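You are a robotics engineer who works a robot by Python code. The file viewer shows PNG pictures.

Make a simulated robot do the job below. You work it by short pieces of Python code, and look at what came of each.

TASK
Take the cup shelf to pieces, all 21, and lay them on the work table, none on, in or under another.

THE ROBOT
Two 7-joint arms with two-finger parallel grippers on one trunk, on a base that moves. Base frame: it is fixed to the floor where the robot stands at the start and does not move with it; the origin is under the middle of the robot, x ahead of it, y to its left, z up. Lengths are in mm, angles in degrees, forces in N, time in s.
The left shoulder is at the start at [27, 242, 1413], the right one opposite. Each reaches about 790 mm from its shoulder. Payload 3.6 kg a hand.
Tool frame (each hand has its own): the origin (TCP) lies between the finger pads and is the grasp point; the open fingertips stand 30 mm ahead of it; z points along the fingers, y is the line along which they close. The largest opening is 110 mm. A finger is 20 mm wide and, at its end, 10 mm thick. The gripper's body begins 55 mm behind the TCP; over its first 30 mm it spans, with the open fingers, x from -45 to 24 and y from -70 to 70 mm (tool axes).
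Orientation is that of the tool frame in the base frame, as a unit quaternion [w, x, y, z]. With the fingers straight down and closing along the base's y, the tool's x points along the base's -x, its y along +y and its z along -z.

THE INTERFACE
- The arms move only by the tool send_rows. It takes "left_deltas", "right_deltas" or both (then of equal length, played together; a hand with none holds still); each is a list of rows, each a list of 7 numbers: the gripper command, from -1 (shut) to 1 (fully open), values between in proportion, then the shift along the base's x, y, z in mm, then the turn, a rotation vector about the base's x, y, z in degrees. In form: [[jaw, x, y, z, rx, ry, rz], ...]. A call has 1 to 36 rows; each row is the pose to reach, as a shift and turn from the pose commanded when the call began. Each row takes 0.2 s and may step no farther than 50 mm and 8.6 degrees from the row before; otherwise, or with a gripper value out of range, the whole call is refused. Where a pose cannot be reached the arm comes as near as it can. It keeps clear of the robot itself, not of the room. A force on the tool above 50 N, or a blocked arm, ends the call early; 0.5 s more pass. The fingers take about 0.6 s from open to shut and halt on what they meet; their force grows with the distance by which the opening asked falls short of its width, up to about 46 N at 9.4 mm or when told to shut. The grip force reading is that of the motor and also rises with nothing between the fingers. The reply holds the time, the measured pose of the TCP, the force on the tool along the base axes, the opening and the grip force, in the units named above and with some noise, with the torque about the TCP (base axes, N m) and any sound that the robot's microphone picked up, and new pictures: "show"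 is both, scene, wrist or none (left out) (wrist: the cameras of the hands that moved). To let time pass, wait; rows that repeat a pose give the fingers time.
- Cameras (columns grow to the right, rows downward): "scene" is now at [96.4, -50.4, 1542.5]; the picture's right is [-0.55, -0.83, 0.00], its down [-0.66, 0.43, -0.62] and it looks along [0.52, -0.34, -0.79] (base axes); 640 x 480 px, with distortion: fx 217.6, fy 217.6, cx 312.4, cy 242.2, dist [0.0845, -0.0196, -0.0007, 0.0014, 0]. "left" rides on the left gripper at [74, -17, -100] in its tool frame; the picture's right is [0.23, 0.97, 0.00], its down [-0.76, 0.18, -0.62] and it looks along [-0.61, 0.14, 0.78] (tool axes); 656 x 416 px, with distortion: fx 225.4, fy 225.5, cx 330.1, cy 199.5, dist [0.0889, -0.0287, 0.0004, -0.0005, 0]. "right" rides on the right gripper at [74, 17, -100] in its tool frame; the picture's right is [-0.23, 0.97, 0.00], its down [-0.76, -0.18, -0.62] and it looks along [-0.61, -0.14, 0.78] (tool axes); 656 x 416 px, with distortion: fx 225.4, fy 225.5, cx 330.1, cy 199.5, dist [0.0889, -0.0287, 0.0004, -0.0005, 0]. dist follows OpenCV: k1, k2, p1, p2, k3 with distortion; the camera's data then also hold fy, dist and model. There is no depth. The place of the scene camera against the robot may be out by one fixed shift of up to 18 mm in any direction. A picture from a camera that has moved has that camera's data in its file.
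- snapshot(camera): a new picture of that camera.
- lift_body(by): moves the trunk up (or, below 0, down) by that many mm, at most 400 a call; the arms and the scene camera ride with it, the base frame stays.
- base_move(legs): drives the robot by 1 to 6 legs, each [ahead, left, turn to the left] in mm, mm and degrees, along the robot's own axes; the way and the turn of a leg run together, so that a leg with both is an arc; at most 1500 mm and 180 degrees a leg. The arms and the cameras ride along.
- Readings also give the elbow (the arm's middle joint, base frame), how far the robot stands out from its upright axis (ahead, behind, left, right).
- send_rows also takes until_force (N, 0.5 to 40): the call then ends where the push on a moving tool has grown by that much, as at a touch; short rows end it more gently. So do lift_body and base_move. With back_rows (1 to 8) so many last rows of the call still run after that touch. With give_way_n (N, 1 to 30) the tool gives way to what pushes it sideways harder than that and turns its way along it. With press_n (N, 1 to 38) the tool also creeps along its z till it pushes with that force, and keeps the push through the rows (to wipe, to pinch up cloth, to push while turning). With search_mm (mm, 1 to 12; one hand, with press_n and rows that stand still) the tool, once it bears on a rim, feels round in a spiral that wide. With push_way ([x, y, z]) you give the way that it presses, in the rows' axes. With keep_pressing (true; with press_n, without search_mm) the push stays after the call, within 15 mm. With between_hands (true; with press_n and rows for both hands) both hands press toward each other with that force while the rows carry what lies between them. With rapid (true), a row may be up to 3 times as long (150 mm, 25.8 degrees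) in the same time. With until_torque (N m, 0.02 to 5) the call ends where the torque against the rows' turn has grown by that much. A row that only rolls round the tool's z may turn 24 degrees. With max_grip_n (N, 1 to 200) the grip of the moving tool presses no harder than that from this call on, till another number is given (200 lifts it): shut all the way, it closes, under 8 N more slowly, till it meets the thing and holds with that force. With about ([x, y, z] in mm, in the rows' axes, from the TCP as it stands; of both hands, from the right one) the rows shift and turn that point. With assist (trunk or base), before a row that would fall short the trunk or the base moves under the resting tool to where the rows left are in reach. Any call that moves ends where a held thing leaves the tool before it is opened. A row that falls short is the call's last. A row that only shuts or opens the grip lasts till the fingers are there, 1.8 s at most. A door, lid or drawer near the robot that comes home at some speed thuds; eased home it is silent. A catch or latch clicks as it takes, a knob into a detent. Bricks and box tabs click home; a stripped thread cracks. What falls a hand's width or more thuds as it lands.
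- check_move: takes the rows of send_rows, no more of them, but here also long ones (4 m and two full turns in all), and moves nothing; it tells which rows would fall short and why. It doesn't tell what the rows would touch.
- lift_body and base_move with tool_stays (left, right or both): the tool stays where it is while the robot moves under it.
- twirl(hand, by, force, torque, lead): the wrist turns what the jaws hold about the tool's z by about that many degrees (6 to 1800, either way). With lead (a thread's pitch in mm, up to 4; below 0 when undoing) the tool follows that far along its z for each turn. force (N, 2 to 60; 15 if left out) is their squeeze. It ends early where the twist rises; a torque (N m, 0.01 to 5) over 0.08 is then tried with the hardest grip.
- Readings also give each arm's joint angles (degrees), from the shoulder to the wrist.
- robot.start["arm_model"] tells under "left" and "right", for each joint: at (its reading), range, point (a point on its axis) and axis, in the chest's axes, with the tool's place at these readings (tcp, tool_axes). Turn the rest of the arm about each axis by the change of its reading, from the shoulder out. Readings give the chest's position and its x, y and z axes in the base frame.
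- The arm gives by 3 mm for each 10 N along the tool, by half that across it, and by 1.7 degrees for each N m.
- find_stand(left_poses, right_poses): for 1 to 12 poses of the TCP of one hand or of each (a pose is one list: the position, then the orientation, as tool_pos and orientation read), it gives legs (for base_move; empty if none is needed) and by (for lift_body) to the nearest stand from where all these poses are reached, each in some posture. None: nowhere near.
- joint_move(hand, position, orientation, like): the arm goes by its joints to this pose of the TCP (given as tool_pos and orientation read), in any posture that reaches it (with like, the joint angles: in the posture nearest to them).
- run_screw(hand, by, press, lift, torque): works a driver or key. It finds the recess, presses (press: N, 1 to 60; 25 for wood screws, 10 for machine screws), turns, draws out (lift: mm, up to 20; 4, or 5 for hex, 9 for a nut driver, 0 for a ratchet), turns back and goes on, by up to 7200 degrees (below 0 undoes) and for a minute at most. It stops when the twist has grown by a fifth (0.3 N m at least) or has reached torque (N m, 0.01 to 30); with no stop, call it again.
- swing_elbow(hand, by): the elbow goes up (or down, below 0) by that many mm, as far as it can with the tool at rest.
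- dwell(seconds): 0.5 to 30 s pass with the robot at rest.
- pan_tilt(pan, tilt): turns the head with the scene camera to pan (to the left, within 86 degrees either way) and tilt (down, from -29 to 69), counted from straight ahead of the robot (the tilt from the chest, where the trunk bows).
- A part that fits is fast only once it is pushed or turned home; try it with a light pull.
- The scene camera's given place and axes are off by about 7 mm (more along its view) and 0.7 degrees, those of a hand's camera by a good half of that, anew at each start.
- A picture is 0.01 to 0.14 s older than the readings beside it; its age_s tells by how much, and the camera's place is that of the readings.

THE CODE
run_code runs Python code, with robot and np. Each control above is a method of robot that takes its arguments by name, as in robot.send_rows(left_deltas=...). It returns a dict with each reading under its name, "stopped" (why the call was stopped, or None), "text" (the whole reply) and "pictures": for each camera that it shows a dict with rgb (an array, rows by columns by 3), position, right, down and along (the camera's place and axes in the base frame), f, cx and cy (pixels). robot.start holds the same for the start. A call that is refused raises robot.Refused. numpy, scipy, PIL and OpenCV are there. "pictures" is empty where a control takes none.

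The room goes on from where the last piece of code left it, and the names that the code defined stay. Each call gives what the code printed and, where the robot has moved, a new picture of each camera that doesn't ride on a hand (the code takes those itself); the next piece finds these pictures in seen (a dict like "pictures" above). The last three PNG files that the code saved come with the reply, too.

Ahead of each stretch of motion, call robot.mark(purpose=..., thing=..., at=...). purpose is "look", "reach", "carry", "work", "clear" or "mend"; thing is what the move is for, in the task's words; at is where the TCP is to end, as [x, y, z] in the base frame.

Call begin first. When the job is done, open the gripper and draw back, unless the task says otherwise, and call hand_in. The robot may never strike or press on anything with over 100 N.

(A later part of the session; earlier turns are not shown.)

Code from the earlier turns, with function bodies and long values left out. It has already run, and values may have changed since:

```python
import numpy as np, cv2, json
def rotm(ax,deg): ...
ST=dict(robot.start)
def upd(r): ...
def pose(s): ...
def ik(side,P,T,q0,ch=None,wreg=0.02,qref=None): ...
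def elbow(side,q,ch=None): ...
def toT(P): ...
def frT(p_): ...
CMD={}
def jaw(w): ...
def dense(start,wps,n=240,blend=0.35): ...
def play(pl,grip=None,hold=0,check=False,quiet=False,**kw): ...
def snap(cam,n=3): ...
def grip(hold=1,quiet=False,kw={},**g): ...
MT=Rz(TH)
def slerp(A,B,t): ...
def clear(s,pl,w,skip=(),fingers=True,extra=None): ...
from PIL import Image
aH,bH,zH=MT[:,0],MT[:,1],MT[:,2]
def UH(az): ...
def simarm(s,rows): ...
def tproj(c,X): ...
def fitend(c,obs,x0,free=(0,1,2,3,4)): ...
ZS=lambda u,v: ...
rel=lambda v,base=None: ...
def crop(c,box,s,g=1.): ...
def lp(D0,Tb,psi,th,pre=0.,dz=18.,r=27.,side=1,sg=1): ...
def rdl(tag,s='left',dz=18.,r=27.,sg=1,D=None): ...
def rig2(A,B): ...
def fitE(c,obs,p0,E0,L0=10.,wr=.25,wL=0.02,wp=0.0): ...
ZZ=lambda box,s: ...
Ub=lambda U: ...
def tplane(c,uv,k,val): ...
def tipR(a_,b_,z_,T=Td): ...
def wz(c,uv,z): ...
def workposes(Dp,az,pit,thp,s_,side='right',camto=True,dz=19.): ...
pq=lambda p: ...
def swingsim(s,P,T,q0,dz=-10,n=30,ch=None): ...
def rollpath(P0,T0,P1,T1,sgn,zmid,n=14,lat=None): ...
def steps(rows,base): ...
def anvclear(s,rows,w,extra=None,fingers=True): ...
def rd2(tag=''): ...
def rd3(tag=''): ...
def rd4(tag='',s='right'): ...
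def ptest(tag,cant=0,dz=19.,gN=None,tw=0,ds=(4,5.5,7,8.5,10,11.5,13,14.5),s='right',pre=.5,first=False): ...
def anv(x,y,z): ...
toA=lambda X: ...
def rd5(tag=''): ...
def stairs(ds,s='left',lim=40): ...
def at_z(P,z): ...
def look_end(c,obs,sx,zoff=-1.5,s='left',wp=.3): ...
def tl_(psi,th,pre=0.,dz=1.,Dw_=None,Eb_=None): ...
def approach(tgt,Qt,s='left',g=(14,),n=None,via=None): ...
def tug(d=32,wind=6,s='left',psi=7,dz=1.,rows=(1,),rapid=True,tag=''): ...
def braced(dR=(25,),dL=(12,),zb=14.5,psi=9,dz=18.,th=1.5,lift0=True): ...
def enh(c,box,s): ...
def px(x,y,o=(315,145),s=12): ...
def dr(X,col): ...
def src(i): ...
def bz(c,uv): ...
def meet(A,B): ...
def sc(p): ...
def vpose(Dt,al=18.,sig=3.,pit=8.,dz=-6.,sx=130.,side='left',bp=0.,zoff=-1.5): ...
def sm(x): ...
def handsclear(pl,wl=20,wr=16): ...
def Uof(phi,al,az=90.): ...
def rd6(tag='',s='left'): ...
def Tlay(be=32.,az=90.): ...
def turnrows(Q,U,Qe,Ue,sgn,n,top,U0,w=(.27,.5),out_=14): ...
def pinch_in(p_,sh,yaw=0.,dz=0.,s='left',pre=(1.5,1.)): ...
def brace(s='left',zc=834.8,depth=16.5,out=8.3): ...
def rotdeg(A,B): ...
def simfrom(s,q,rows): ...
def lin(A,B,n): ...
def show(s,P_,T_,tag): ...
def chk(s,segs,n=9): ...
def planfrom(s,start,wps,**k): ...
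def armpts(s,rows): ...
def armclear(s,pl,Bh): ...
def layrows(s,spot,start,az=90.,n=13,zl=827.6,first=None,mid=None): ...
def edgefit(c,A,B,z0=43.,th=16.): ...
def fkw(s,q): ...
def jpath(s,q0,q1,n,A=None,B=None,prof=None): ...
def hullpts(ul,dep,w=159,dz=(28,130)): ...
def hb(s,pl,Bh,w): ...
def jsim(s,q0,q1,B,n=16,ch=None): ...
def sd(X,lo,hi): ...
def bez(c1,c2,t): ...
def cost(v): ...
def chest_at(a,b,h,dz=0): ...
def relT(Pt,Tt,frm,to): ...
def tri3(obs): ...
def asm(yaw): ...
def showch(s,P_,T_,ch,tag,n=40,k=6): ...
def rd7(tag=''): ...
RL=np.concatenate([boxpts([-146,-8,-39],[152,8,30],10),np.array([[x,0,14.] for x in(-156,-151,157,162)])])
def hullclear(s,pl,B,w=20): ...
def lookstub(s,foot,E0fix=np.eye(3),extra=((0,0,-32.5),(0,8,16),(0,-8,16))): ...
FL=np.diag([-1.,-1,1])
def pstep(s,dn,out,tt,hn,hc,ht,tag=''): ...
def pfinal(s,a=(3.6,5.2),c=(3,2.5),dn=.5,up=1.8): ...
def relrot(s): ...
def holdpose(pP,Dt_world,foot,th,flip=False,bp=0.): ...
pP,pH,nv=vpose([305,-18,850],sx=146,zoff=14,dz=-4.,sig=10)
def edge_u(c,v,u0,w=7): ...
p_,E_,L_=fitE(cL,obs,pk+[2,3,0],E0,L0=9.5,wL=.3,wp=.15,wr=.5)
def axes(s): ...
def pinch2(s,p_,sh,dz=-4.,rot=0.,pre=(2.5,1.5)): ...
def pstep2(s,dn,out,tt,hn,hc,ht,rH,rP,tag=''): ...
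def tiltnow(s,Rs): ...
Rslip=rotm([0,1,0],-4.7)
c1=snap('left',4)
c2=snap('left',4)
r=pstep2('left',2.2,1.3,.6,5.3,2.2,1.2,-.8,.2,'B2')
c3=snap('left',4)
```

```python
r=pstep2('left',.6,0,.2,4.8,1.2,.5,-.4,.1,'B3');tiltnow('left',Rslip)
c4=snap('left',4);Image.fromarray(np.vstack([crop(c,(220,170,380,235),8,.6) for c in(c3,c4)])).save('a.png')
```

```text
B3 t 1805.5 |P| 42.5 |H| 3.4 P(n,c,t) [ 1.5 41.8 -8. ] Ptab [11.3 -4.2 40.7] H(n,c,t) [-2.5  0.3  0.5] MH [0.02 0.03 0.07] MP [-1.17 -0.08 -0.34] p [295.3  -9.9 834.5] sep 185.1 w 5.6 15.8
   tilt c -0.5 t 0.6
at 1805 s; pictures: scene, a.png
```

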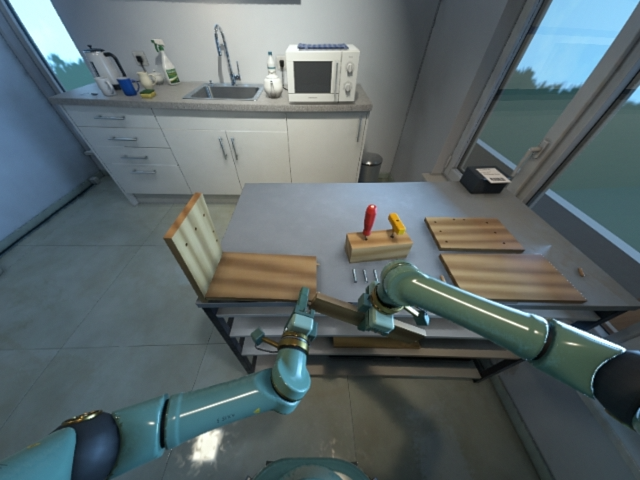

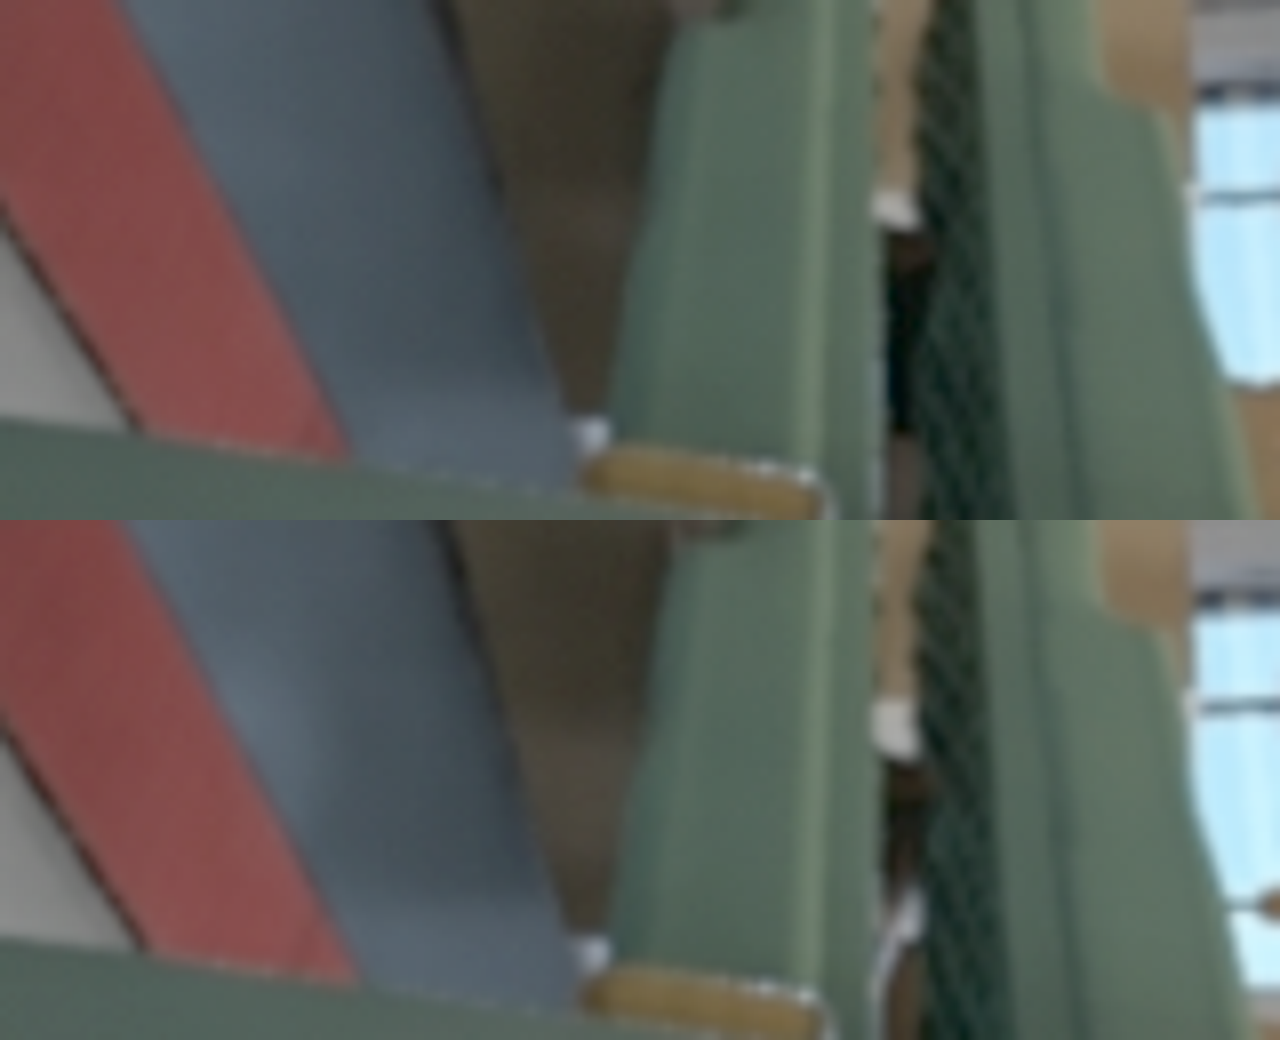

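```python
def railslope(c,a0,a1):
    out=[]
    for v in(3,30,60,90,120,150,175):
        u=edge_u(c,v,a0+(a1-a0)*v/188.);X=tplane(c,(u,v),1,-8.);out.append((X[0],X[2]))
    out=np.array(out);pf=np.polyfit(out[:,0],out[:,1],1);print('slope %.2f deg, z0 %.1f res %.2f'%(np.degrees(np.arctan(pf[0])),pf[1],np.std(out[:,1]-np.polyval(pf,out[:,0]))))
cr=snap('right',6);railslope(cr,222,292)
P,T=CMD['left'];Q,U=CMD['right'];n_,c_,t_,e_,w_=axes('left')
FOOT1=np.array([-150.,-1,3.5]);FOOT2=FOOT1+Rslip@np.array([298.,0,0]);print(FOOT2)
RL2=(RL-np.array([-146,0,14.]))@Rslip.T+FOOT1
pP,pH,nv=vpose([305,-18,850],sx=146,zoff=14,dz=-4.,sig=10);Pp=pP[0]+nv*16
Uh=pH[1]@FL@Rslip.T;Qh=frT([305,-18,850])-Uh@FOOT2
pL,gL=layrows('left',(388,58),(P,T),n=15,zl=828.,first=P+zH*46-e_*2,mid=frT([368,40,872]))
back=planfrom('left',pL[-1],[(frT([340,15,875]),slerp(pL[-1][1],pP[1],.15)),(Pp+nv*45-bH*12,slerp(pL[-1][1],pP[1],.9)),(Pp,pP[1])],n=15)
pL2=pL+back;gL2=gL+[jaw(20)]*15
top=frT([600,-70,960])
pr=[(Q-n_*7,U),(Q-n_*20+zH*4,U)];pr+=turnrows(pr[-1][0],U,Qh,Uh,+1,32,top,Uof(90,0,86),w=(.22,.5));pr+=[pr[-1]]*2
pl={'left':pL2,'right':pr};print(len(pL2),len(pr),steps(pL2,(P,T)),steps(pr,(Q,U)),play(pl,check=True))
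print(hullclear('left',pl,RL2,12),handsclear(pl),clear('right',pr,16,extra=RL2),clear('left',pL2[2:],14),armclear('left',pl,RL2))
```

```text
slope 4.67 deg, z0 -34.7 res 0.18
[147.    -1.    27.92]
36 36 (29, np.float64(6.6)) (24, np.float64(16.8)) right hand would fall short: row 25, 26, 27, 28, 29, 30 (row 25: joint 3, 7 at its end (1 is at the shoulder); short by 21.0 mm and 2.0 degrees; another posture of the arm reaches the last pose; with assist the robot looks for a place from which the rows are in reach)
[28, 45, 43, 30, 19, 4, 2, 2, 1, 0, 1, 3, 6, 47, 91, 129, 149, 131, 93, 55, 19, 3, 3, 3, 2, 3, 3, 1, 2, 8, 19, 32, 44, 29, 13, 8] [112, 123, 121, 109, 99, 84, 71, 64, 64, 71, 78, 87, 89, 101, 112, 123, 124, 122, 128, 123, 107, 98, 96, 95, 86, 83, 82, 84, 87, 89, 98, 112, 126, 114, 100, 96] {'table': (10, 0), 'board2': (11, 0), 'shelves': (26, 0)} {'table': (3, 16), 'board2': (12, 33), 'shelves': (25, 16), 'screws': (29, 12)} [129, 134, 132, 119, 104, 87, 70, 53, 37, 28, 31, 44, 65, 99, 131, 150, 148, 126, 89, 50, 13, -4, 6, 34, 51, 56, 63, 74, 88, 103, 118, 132, 142, 134, 126, 123]
at 1805 s; pictures: scene
```

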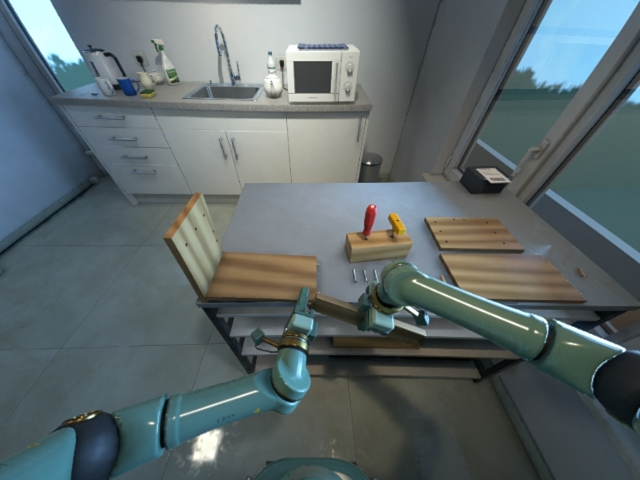

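```python
Rslip=rotm([0,1,0],-6.1);FOOT1=np.array([-151.,-1,-.5]);FOOT2=FOOT1+Rslip@np.array([298.,0,0]);print(FOOT2)
RL2=(RL-np.array([-146,0,14.]))@Rslip.T+FOOT1
Uh=pH[1]@FL@Rslip.T;Qh=frT([305,-18,850])-Uh@FOOT2;print(toT(Qh),(MT.T@Uh).round(2))
qR=np.array(ST['right_joint angles']);print(qR)
q_,e=ik('right',Qh,Uh,qR+[0,0,0,0,-20,20,150]);print('final',q_.round(),e,toT(elbow('right',q_)).round())
for top in([640,-70,930],[640,-30,930],[660,-70,900],[620,-130,800],[640,-180,800]):
    for tag,U_ in(('tilt',Uh),('lev',Uof(90,0,80)@FL)):
        q_,e=ik('right',frT(top),U_,qR+[0,0,0,0,-20,20,150]);print(top,tag,q_.round(),round(e,1),toT(elbow('right',q_)).round())
```

```text
[145.31  -1.    31.17]
[448.34 -42.26 819.11] [[-0.9   0.17 -0.4 ]
 [ 0.16  0.98  0.07]
 [ 0.41  0.   -0.91]]
[ 47.3  37.2 -67.7  97.8  81.9 -86.8  -1.4]
final [ 44.  38. -61. 100.  85. -80. 171.] 0.05778767194706822 [ 735. -253. 1018.]
[640, -70, 930] tilt [ 52.  74. -60. 111. 115. -78. 151.] 0.0 [ 855. -334. 1150.]
[640, -70, 930] lev [ 118.   59. -135.  115.  108.  -72.  171.] 0.1 [ 819. -249. 1261.]
[640, -30, 930] tilt [ 55.  67. -59. 102. 117. -84. 151.] 0.0 [ 840. -304. 1133.]
[640, -30, 930] lev [  96.   60. -107.  105.  110.  -87.  171.] 0.1 [ 818. -242. 1205.]
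[660, -70, 900] tilt [ 48.  74. -60. 106. 114. -74. 144.] 0.0 [ 855. -338. 1144.]
[660, -70, 900] lev [  85.   67. -100.  111.  103.  -86.  171.] 0.1 [ 838. -279. 1182.]
[620, -130, 800] tilt [ 36.  71. -67. 110.  94. -55. 145.] 0.0 [ 847. -349. 1111.]
[620, -130, 800] lev [   7.   35.  -16.  115.   79. -126.  171.] 0.1 [ 735. -394.  958.]
[640, -180, 800] tilt [ 34.  79. -72. 116.  91. -45. 142.] 0.0 [ 863. -375. 1145.]
[640, -180, 800] lev [  -2.   48.  -18.  122.   78. -113.  171.] 0.1 [ 789. -428. 1001.]
at 1805 s; pictures: none, as the robot has not moved
```

```python
def turn2(Q,U,Qe,Ue,top,n,sgn=1,t_out=.36,t_in=.62,w=(.16,.56),via=None):
    Ue0=Ue@FL;out=[]
    v1=Q+(top-Q)*.3;v1[2]=Q[2]+(top[2]-Q[2])*.3;v2=Qe+(top-Qe)*.3;v2[2]=Qe[2]+(top[2]-Qe[2])*.45
    A=dense((Q,U),[(v1-bH*8,U),(top,U)])[0];B=dense((top,U),[(v2-bH*10,U),(Qe,U)])[0]
    ip=lambda D,u:np.array([np.interp(u*(len(D)-1),np.arange(len(D)),D[:,k]) for k in range(3)])
    for i in range(n):
        u=(i+1)/n
        p=ip(np.array(A),sm(u/t_out)) if u<t_in else ip(np.array(B),sm((u-t_in)/(1-t_in)))
        out.append((p,slerp(U,Ue0,sm((u-.15)/.6))@rotm([0,0,1],sgn*180*sm((u-w[0])/w[1]))))
    return out
pL,gL=layrows('left',(388,58),(P,T),n=14,zl=828.,first=P+zH*46-e_*2,mid=frT([366,40,872]))
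pL=[(P+zH*3,T),(P+zH*9-e_*1,T),(P+zH*17-e_*2,T)]+layrows('left',(388,58),(P+zH*19-e_*2,T),n=14,zl=828.,first=P+zH*46-e_*2,mid=frT([366,40,872]))[0];gL=[-1]*3+gL
back=planfrom('left',pL[-1],[(frT([335,15,875]),slerp(pL[-1][1],pP[1],.15)),(Pp+nv*45-bH*12,slerp(pL[-1][1],pP[1],.9)),(Pp,pP[1])],n=13)
pL2=pL+back;gL2=gL+[jaw(20)]*13
top=frT([675,-70,915])
pr=[(Q-n_*8,U)];pr+=turn2(Q-n_*12,U,Qh,Uh,top,35,t_out=.3,t_in=.66,w=(.2,.5))
pl={'left':pL2,'right':pr};print(len(pL2),len(pr),steps(pL2,(P,T)),steps(pr,(Q,U)),play(pl,check=True))
print(hullclear('left',pl,RL2,12),handsclear(pl),clear('right',pr,16,extra=RL2),clear('left',pL2[4:],14),armclear('left',pl,RL2))
```

```text
36 36 (35, np.float64(7.2)) (33, np.float64(15.5)) every row is in reach
[27, 35, 45, 55, 70, 82, 93, 104, 117, 126, 133, 138, 150, 165, 188, 212, 205, 171, 135, 107, 89, 81, 83, 85, 99, 115, 110, 97, 82, 68, 59, 61, 61, 48, 17, 8] [113, 120, 133, 153, 177, 197, 211, 226, 238, 245, 245, 236, 221, 209, 198, 199, 198, 201, 201, 201, 203, 205, 205, 212, 224, 238, 236, 227, 213, 195, 177, 162, 154, 137, 108, 98] {'table': (10, 0), 'board2': (11, 0), 'shelves': (27, 0)} {'table': (3, 16), 'board2': (12, 31), 'shelves': (25, 16), 'screws': (29, 12)} [129, 131, 134, 140, 151, 157, 163, 169, 176, 183, 191, 198, 211, 225, 227, 221, 202, 166, 131, 103, 85, 78, 81, 96, 124, 152, 160, 159, 155, 149, 145, 144, 148, 141, 127, 123]
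at 1805 s; pictures: scene
```

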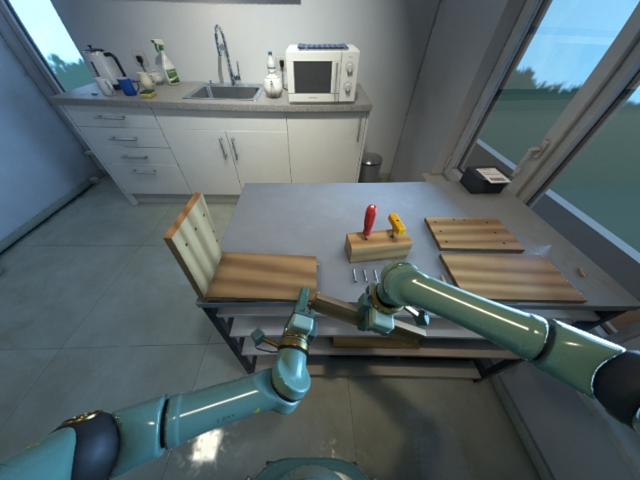

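```python
robot.mark(purpose='carry',thing='dowel',at=frT([388,58,828]).round().tolist())
k=23
r=play({'left':pL2[:k],'right':pr[:k]},grip={'left':gL2[:k]},rapid=True,quiet=True);print(r['stopped'],'short' in r['text'],[l for l in r['text'].split('\n') if 'sound' in l])
if not r['stopped'] and 'short' not in r['text']:
    robot.mark(purpose='reach',thing='dowel in the rail',at=Pp.round().tolist())
    r=play({'left':pL2[k:],'right':pr[k:]},grip={'left':gL2[k:]},rapid=True,quiet=True);print(r['stopped'],'short' in r['text'],ST['right_joint angles'],ST['left_joint angles'])
rd7()
cL,pk,E0,Z7=lookstub('left',FOOT2,Rslip)
cs=snap('scene',4);Image.fromarray(crop(cs,(260,240,420,340),7,.7)).save('s.png')
```

```text
None False []
None False [43.9, 39.0, -61.2, 101.3, 84.9, -80.1, 172.7] [29.5, 20.9, -76.1, 97.8, -35.5, -75.9, 6.3]
 1814.0 R [ 0.5 -0.1 -2.2] [ 0.02 -0.05  0.01] L [-0.5 -0.8  0.6] [ 0.02 -0.01 -0.03] pR [448.9 -43.5 817.6] pL [282.8  -8.8 855.6] w 20.1 15.8
pk [-25.3  -1.1  -5.5]
(0, 0, 0) [1027.  643.]
(10, 0, 0) [1049.  565.]
(0, 0, -32.5) [1377.  738.]
(0, 8, 16) [878. 537.]
(0, -8, 16) [827. 662.]
at 1814 s; pictures: scene, a.png, s.png
```

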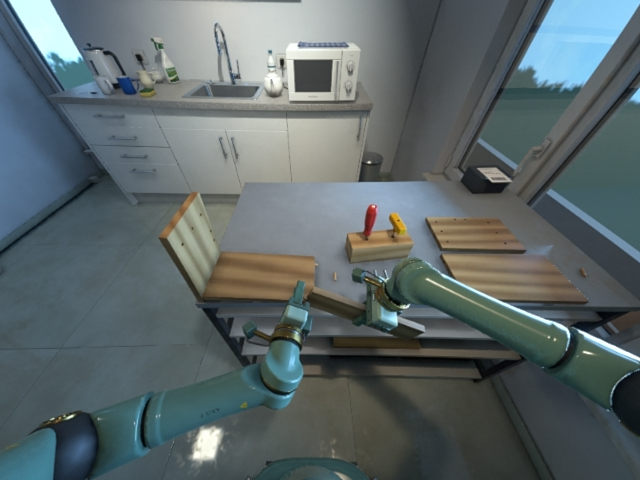

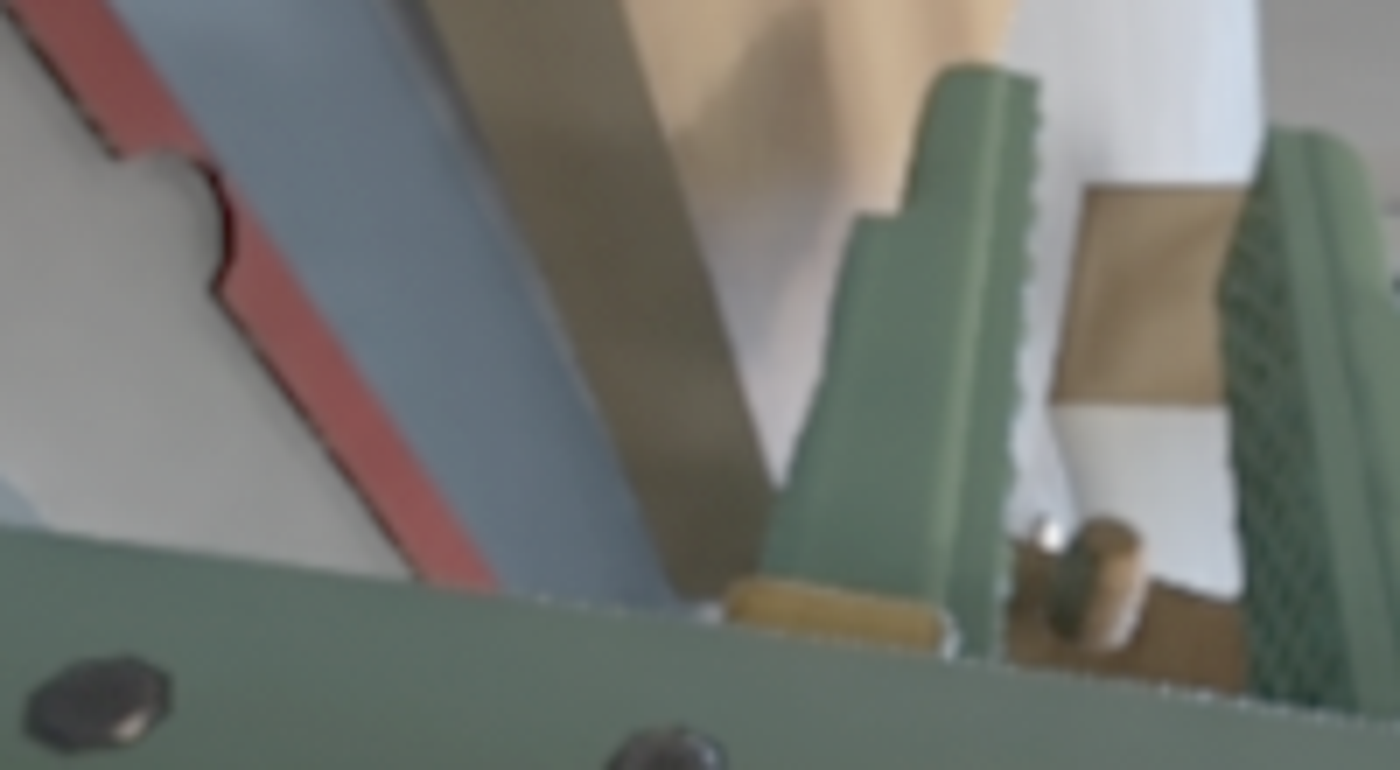

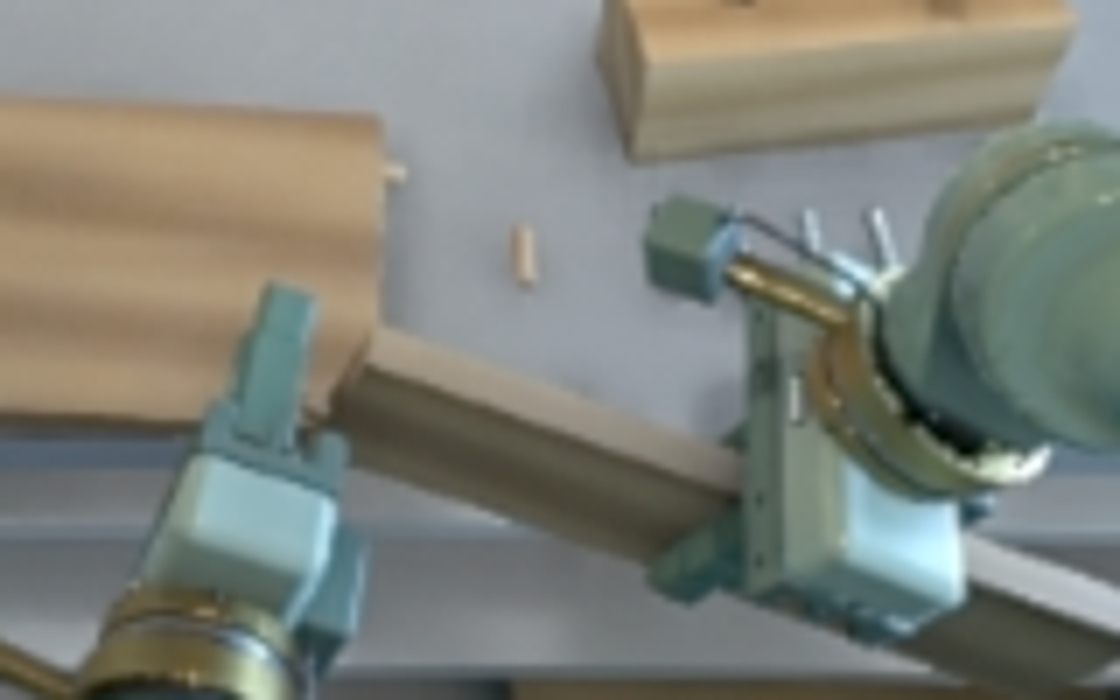

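```python
robot.mark(purpose='reach',thing='dowel in the rail',at=(Pp-nv*16).round().tolist())
r=upd(robot.swing_elbow(hand='right',by=70));print(r['stopped'],ST['right_joint angles'],toT(ST['right_elbow']).round());
print((pose('right')[0]-CMD['right'][0]).round(1))
Rslip=rotm([0,1,0],-5.3);FOOT2=np.array([145.5,-1,27])
cL,pk,E0,Z7=lookstub('left',FOOT2,Rslip);rd7()
```

```text
None [43.9, 39.1, -61.2, 101.3, 85.0, -80.0, 172.7] [ 736. -249. 1018.]
[ 0.4 -1.5 -1.4]
pk [-25.8   3.2  -6.2]
(0, 0, 0) [1074.  659.]
(10, 0, 0) [1098.  582.]
(0, 0, -32.5) [1422.  756.]
(0, 8, 16) [924. 552.]
(0, -8, 16) [877. 678.]
 1814.4 R [ 0.1 -0.6 -2.5] [-0.01 -0.03  0.  ] L [ 0.3 -0.1 -0.2] [-0.03 -0.01  0.02] pR [449.1 -43.6 817.7] pL [282.7  -8.8 855.5] w 20.1 15.8
at 1814 s; pictures: scene, a.png
```

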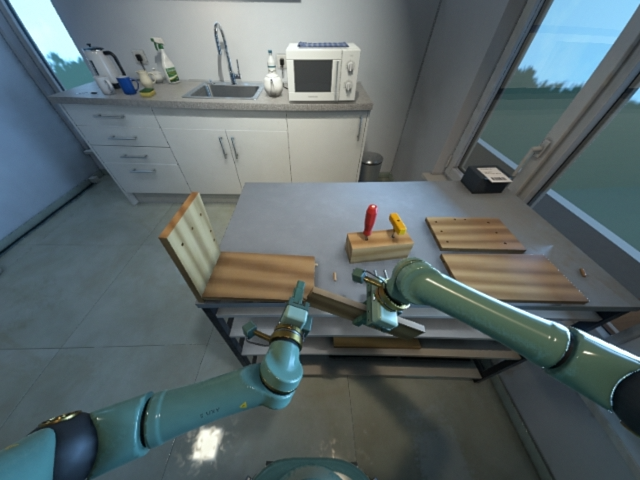

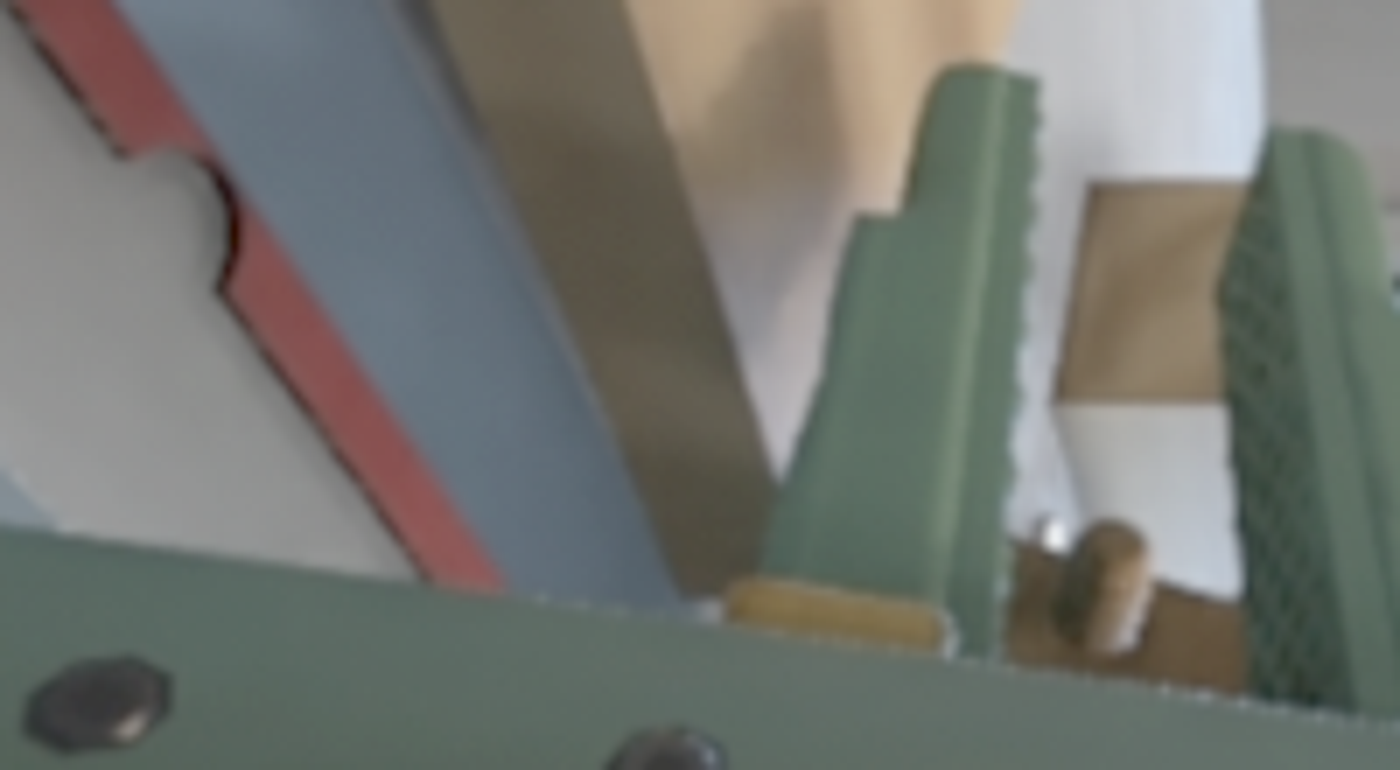

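```python
print(r['text'][-400:])
qR=np.array(ST['right_joint angles'])
for o in swingsim('right',*CMD['right'],qR,dz=15,n=6): print(o)
Q,U=CMD['right'];n_,c_,t_,e_,w_=axes('left')
seq=[(Q-zH*8,rotm(w_,-.8)@U),(Q-zH*18,rotm(w_,-.8)@U),(Q-zH*18-n_*5,rotm(w_,-.8)@U),(Q-zH*18-n_*18-c_*3.5+t_*1.5,rotm(w_,-1.8)@U),(Q-zH*18-n_*30-c_*7+t_*3,rotm(w_,-3)@U)]
print(play({'right':seq},check=True));print([x[0].round(1).tolist() for x in simarm('right',seq)])
```

```text
18.2]
right hand out of reach, approached as far as the arm can: row 1
trunk travel left (down, up): [-332.0, 431.0]
robot x, y, heading: [538.0, -1269.5, 74.6]
stands out: [504.0, 318.0, 392.0, 495.0]
chest position: [548.3, -1227.7, 1218.1]
chest axes: [[0.2645, 0.9568, -0.121], [-0.9638, 0.2665, 0.0001], [0.0323, 0.1166, 0.9927]]
head pan, tilt: [-0.1, 45.0]
stops so far: 5, the hardest at 78 N
(array([ 43.,  39., -60., 101.,  85., -81., 171.]), array([ 736., -253., 1015.]), np.float64(0.8))
(array([ 47.,  40., -66., 101.,  86., -76., 171.]), array([ 743., -244., 1030.]), np.float64(1.4))
(array([ 52.,  42., -72., 101.,  87., -72., 171.]), array([ 748., -234., 1044.]), np.float64(1.9))
(array([ 56.,  43., -78., 101.,  88., -67., 171.]), array([ 751., -225., 1059.]), np.float64(2.2))
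(array([ 61.,  43., -84., 101.,  88., -63., 171.]), array([ 753., -216., 1073.]), np.float64(2.5))
(array([ 66.,  43., -91., 101.,  89., -59., 171.]), array([ 753., -207., 1088.]), np.float64(2.6))
every row is in reach
[[42.0, 37.6, -58.9, 99.9, 83.9, -81.6, 171.5], [41.1, 37.0, -58.9, 98.4, 82.9, -80.3, 170.0], [40.8, 37.6, -58.7, 98.5, 83.0, -79.9, 169.3], [40.2, 38.5, -58.7, 97.8, 82.9, -79.5, 167.9], [39.8, 39.1, -58.8, 97.0, 82.6, -79.4, 166.7]]
at 1814 s; pictures: scene
```

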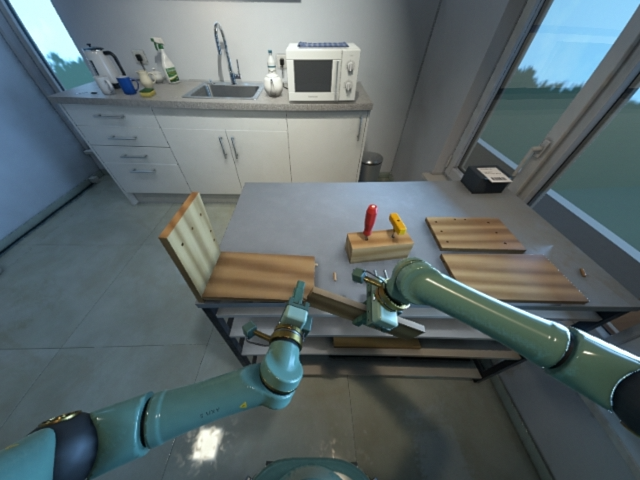

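```python
obs=[(('tip',0,0,0),Z7(1116,551)),([0,0,0],Z7(1091,620))]
p_,E_,L_=fitE(cL,obs,pk+[1.5,0,1.5],E0,L0=9.5,wL=.3,wp=.15,wr=.5)
Pm,Tm=cL['tool'];print('foot',toT(Pm+Tm@p_).round(1),[wz(cL,Z7(*q),820).round(1).tolist() for q in[(627,0),(778,480)]]);tiltnow('left',Rslip)
BIAS={s:np.array(ST[s+'_force']) for s in('left','right')}
robot.mark(purpose='reach',thing='dowel in the rail',at=(CMD['left'][0]-nv*14).round().tolist())
r=pinch2('left',p_,-zH*5+bH*.5-aH*3,dz=-4.,rot=-.8,pre=(2.2,1.5));tiltnow('left',Rslip)
if r and 5.4<ST['left_gripper_width']<6.8:
    robot.mark(purpose='work',thing='dowel in the rail',at=(CMD['left'][0]-zH*12).round().tolist())
    r=brace('left',zc=837.2,depth=14,out=7.5);tiltnow('left',Rslip)
c1=snap('left',4);Image.fromarray(crop(c1,(220,130,380,240),8,.6)).save('a.png');print(ST['right_joint angles'])
```

```text
p [-23.3   4.4  -3.7] rot [-0.   0.1  0.2] L 9.0 res [-0.1 -0.1  0.1  0.1]
foot [305.5 -16.  853. ] [[253.5, 4.0, 820.0], [303.0, -2.6, 820.0]]
   tilt c 0.6 t -0.1
shut t 1816.1 |P| 5.2 |H| 4.9 P(n,c,t) [ 5.4 -1.   1.1] Ptab [-4.8  1.8  0.4] H(n,c,t) [-3.8  1.2 -0.3] MH [-0.    0.03  0.14] MP [-0.05 -0.06  0.02] p [294.8 -10.1 849.6] sep 158.8 w 5.9 15.8
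   tilt c -0.0 t 0.2
None False gap 12.4 Fn 4.6 Hc 1.1
press t 1817.4 |P| 30.0 |H| 8.8 P(n,c,t) [-0.1 29.8 -4.4] Ptab [ 9.6 -1.9 28.4] H(n,c,t) [ 6.8 -3.4  3.3] MH [-0.18 -0.3  -0.45] MP [-0.64  0.11 -0.17] p [294.6 -10.  835.5] sep 157.7 w 5.8 15.8
   tilt c -0.0 t 0.8
[37.4, 34.5, -53.5, 98.8, 81.4, -85.6, 171.4]
at 1817 s; pictures: scene, a.png
```

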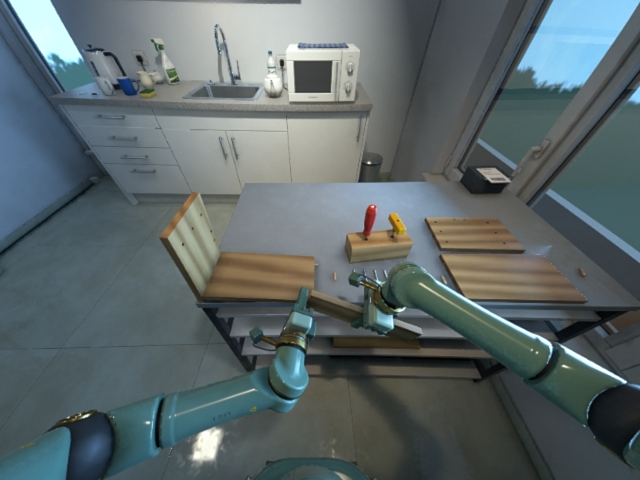

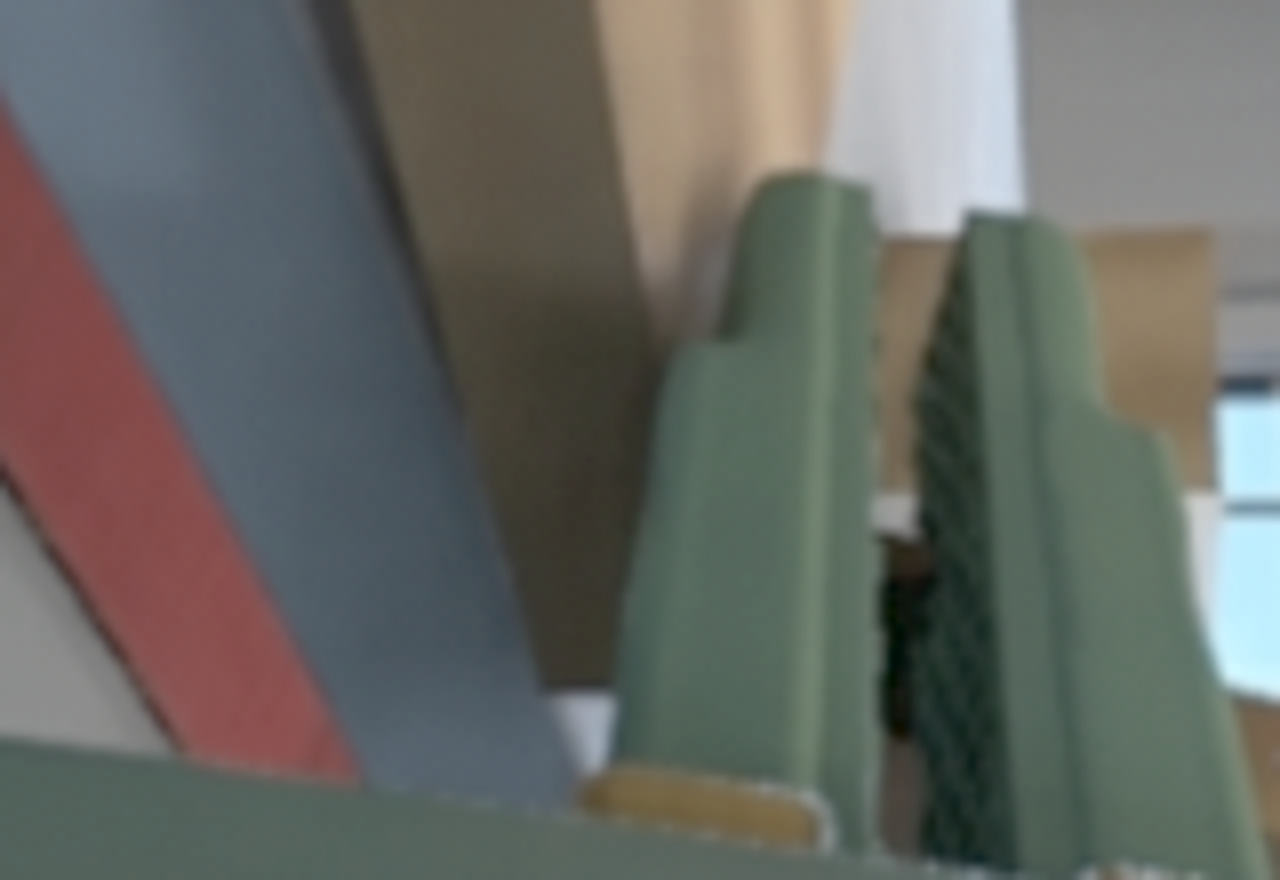

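```python
r=pstep2('left',6.0,1.3,.5,12.5,3.8,1.5,-1.0,.4,'B');tiltnow('left',Rslip)
c2=snap('left',4);Image.fromarray(np.vstack([crop(c,(220,170,380,235),8,.6) for c in(c1,c2)])).save('a.png')
```

```text
B t 1817.9 |P| 43.1 |H| 29.8 P(n,c,t) [-3.8 42.6 -5.9] Ptab [17.3 -3.  39.4] H(n,c,t) [30.  -3.1  4.1] MH [-0.1  -0.32  0.09] MP [-1.11  0.77 -0.04] p [294.5  -9.9 833.8] sep 159.7 w 5.9 15.8
   tilt c -0.2 t 1.9
at 1818 s; pictures: scene, a.png
```

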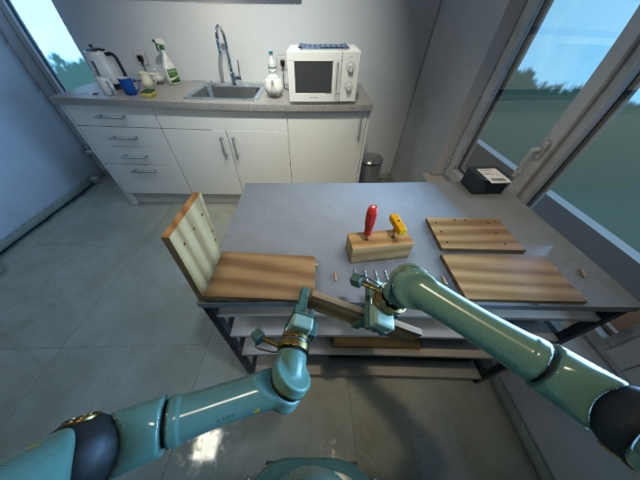

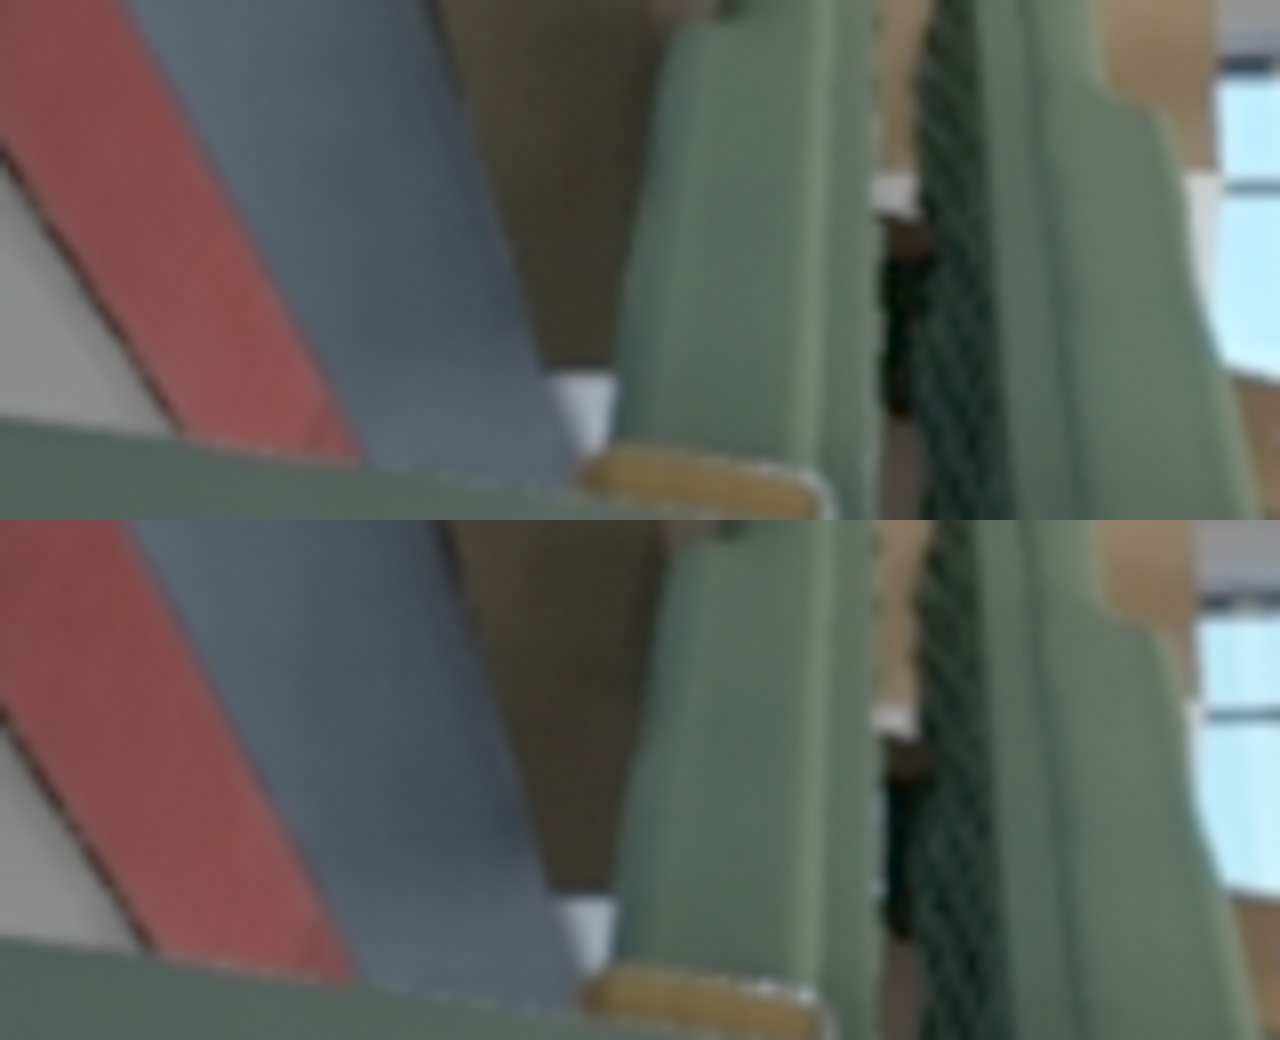

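```python
r=pstep2('left',1.1,1.5,.7,5.0,2.0,1.2,-.8,.2,'B2');tiltnow('left',Rslip)
c3=snap('left',3);c4=c3
Fp=np.linalg.norm(ST['left_force']);Fh=np.linalg.norm(ST['right_force'])
if not r['stopped'] and 34<Fh<40 and 43.5<Fp<46.8 and ST['left_gripper_width']>5.4:
    r=pstep2('left',.5 if Fp<46 else .2,0,.2,4.8,1.2,.5,-.4,.1,'B3');tiltnow('left',Rslip);c4=snap('left',3)
Image.fromarray(np.vstack([crop(c,(220,170,380,235),8,.6) for c in(c3,c4)])).save('a.png')
```

```text
B2 t 1818.5 |P| 45.0 |H| 35.5 P(n,c,t) [-8.6 44.1 -3. ] Ptab [22.8 -0.9 38.8] H(n,c,t) [36.3 -0.5  2.3] MH [-0.12 -0.25  0.43] MP [-1.26  1.01 -0.02] p [295.5 -11.3 833.3] sep 157.7 w 5.7 15.8
   tilt c 0.5 t 2.0
B3 t 1819.2 |P| 45.6 |H| 40.8 P(n,c,t) [-12.8  43.6  -3.3] Ptab [26.6 -1.9 37. ] H(n,c,t) [41.4 -1.5  3.7] MH [-0.02 -0.23  0.41] MP [-1.28  1.1  -0.02] p [297.1 -11.3 833.1] sep 159.6 w 5.7 15.9
   tilt c 0.3 t 1.5
at 1819 s; pictures: scene, a.png
```

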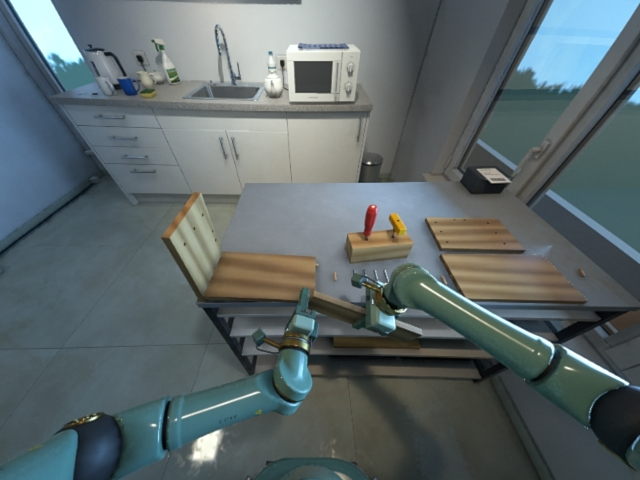

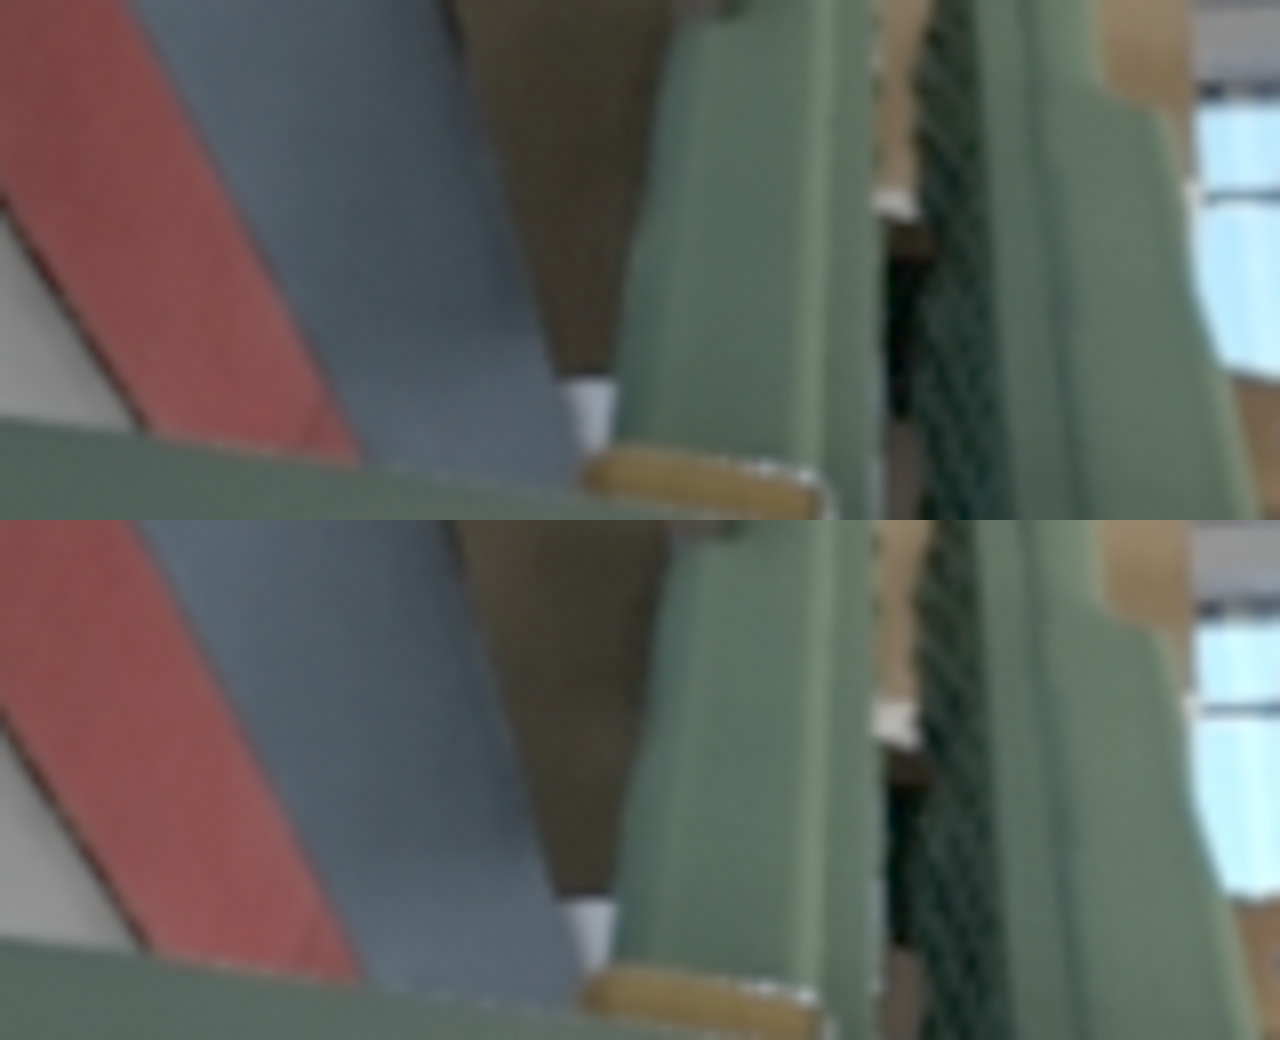

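```python
r=pstep2('left',.5,0,.2,3.6,1.0,.6,-.3,.1,'B4');tiltnow('left',Rslip);c5=snap('left',3)
Image.fromarray(np.vstack([crop(c,(220,170,380,235),8,.6) for c in(c4,c5)])).save('a.png')
cs=snap('scene',4);Image.fromarray(crop(cs,(260,240,420,340),7,.7)).save('s.png')
```

```text
B4 t 1819.9 |P| 45.8 |H| 39.8 P(n,c,t) [-13.9  43.6  -2.4] Ptab [27.7 -1.2 36.5] H(n,c,t) [40.6 -1.6  1.1] MH [-0.04 -0.12  0.36] MP [-1.28  1.05 -0.06] p [297.2 -11.4 833.2] sep 163.7 w 5.9 15.8
   tilt c -0.2 t 1.3
at 1820 s; pictures: scene, a.png, s.png
```

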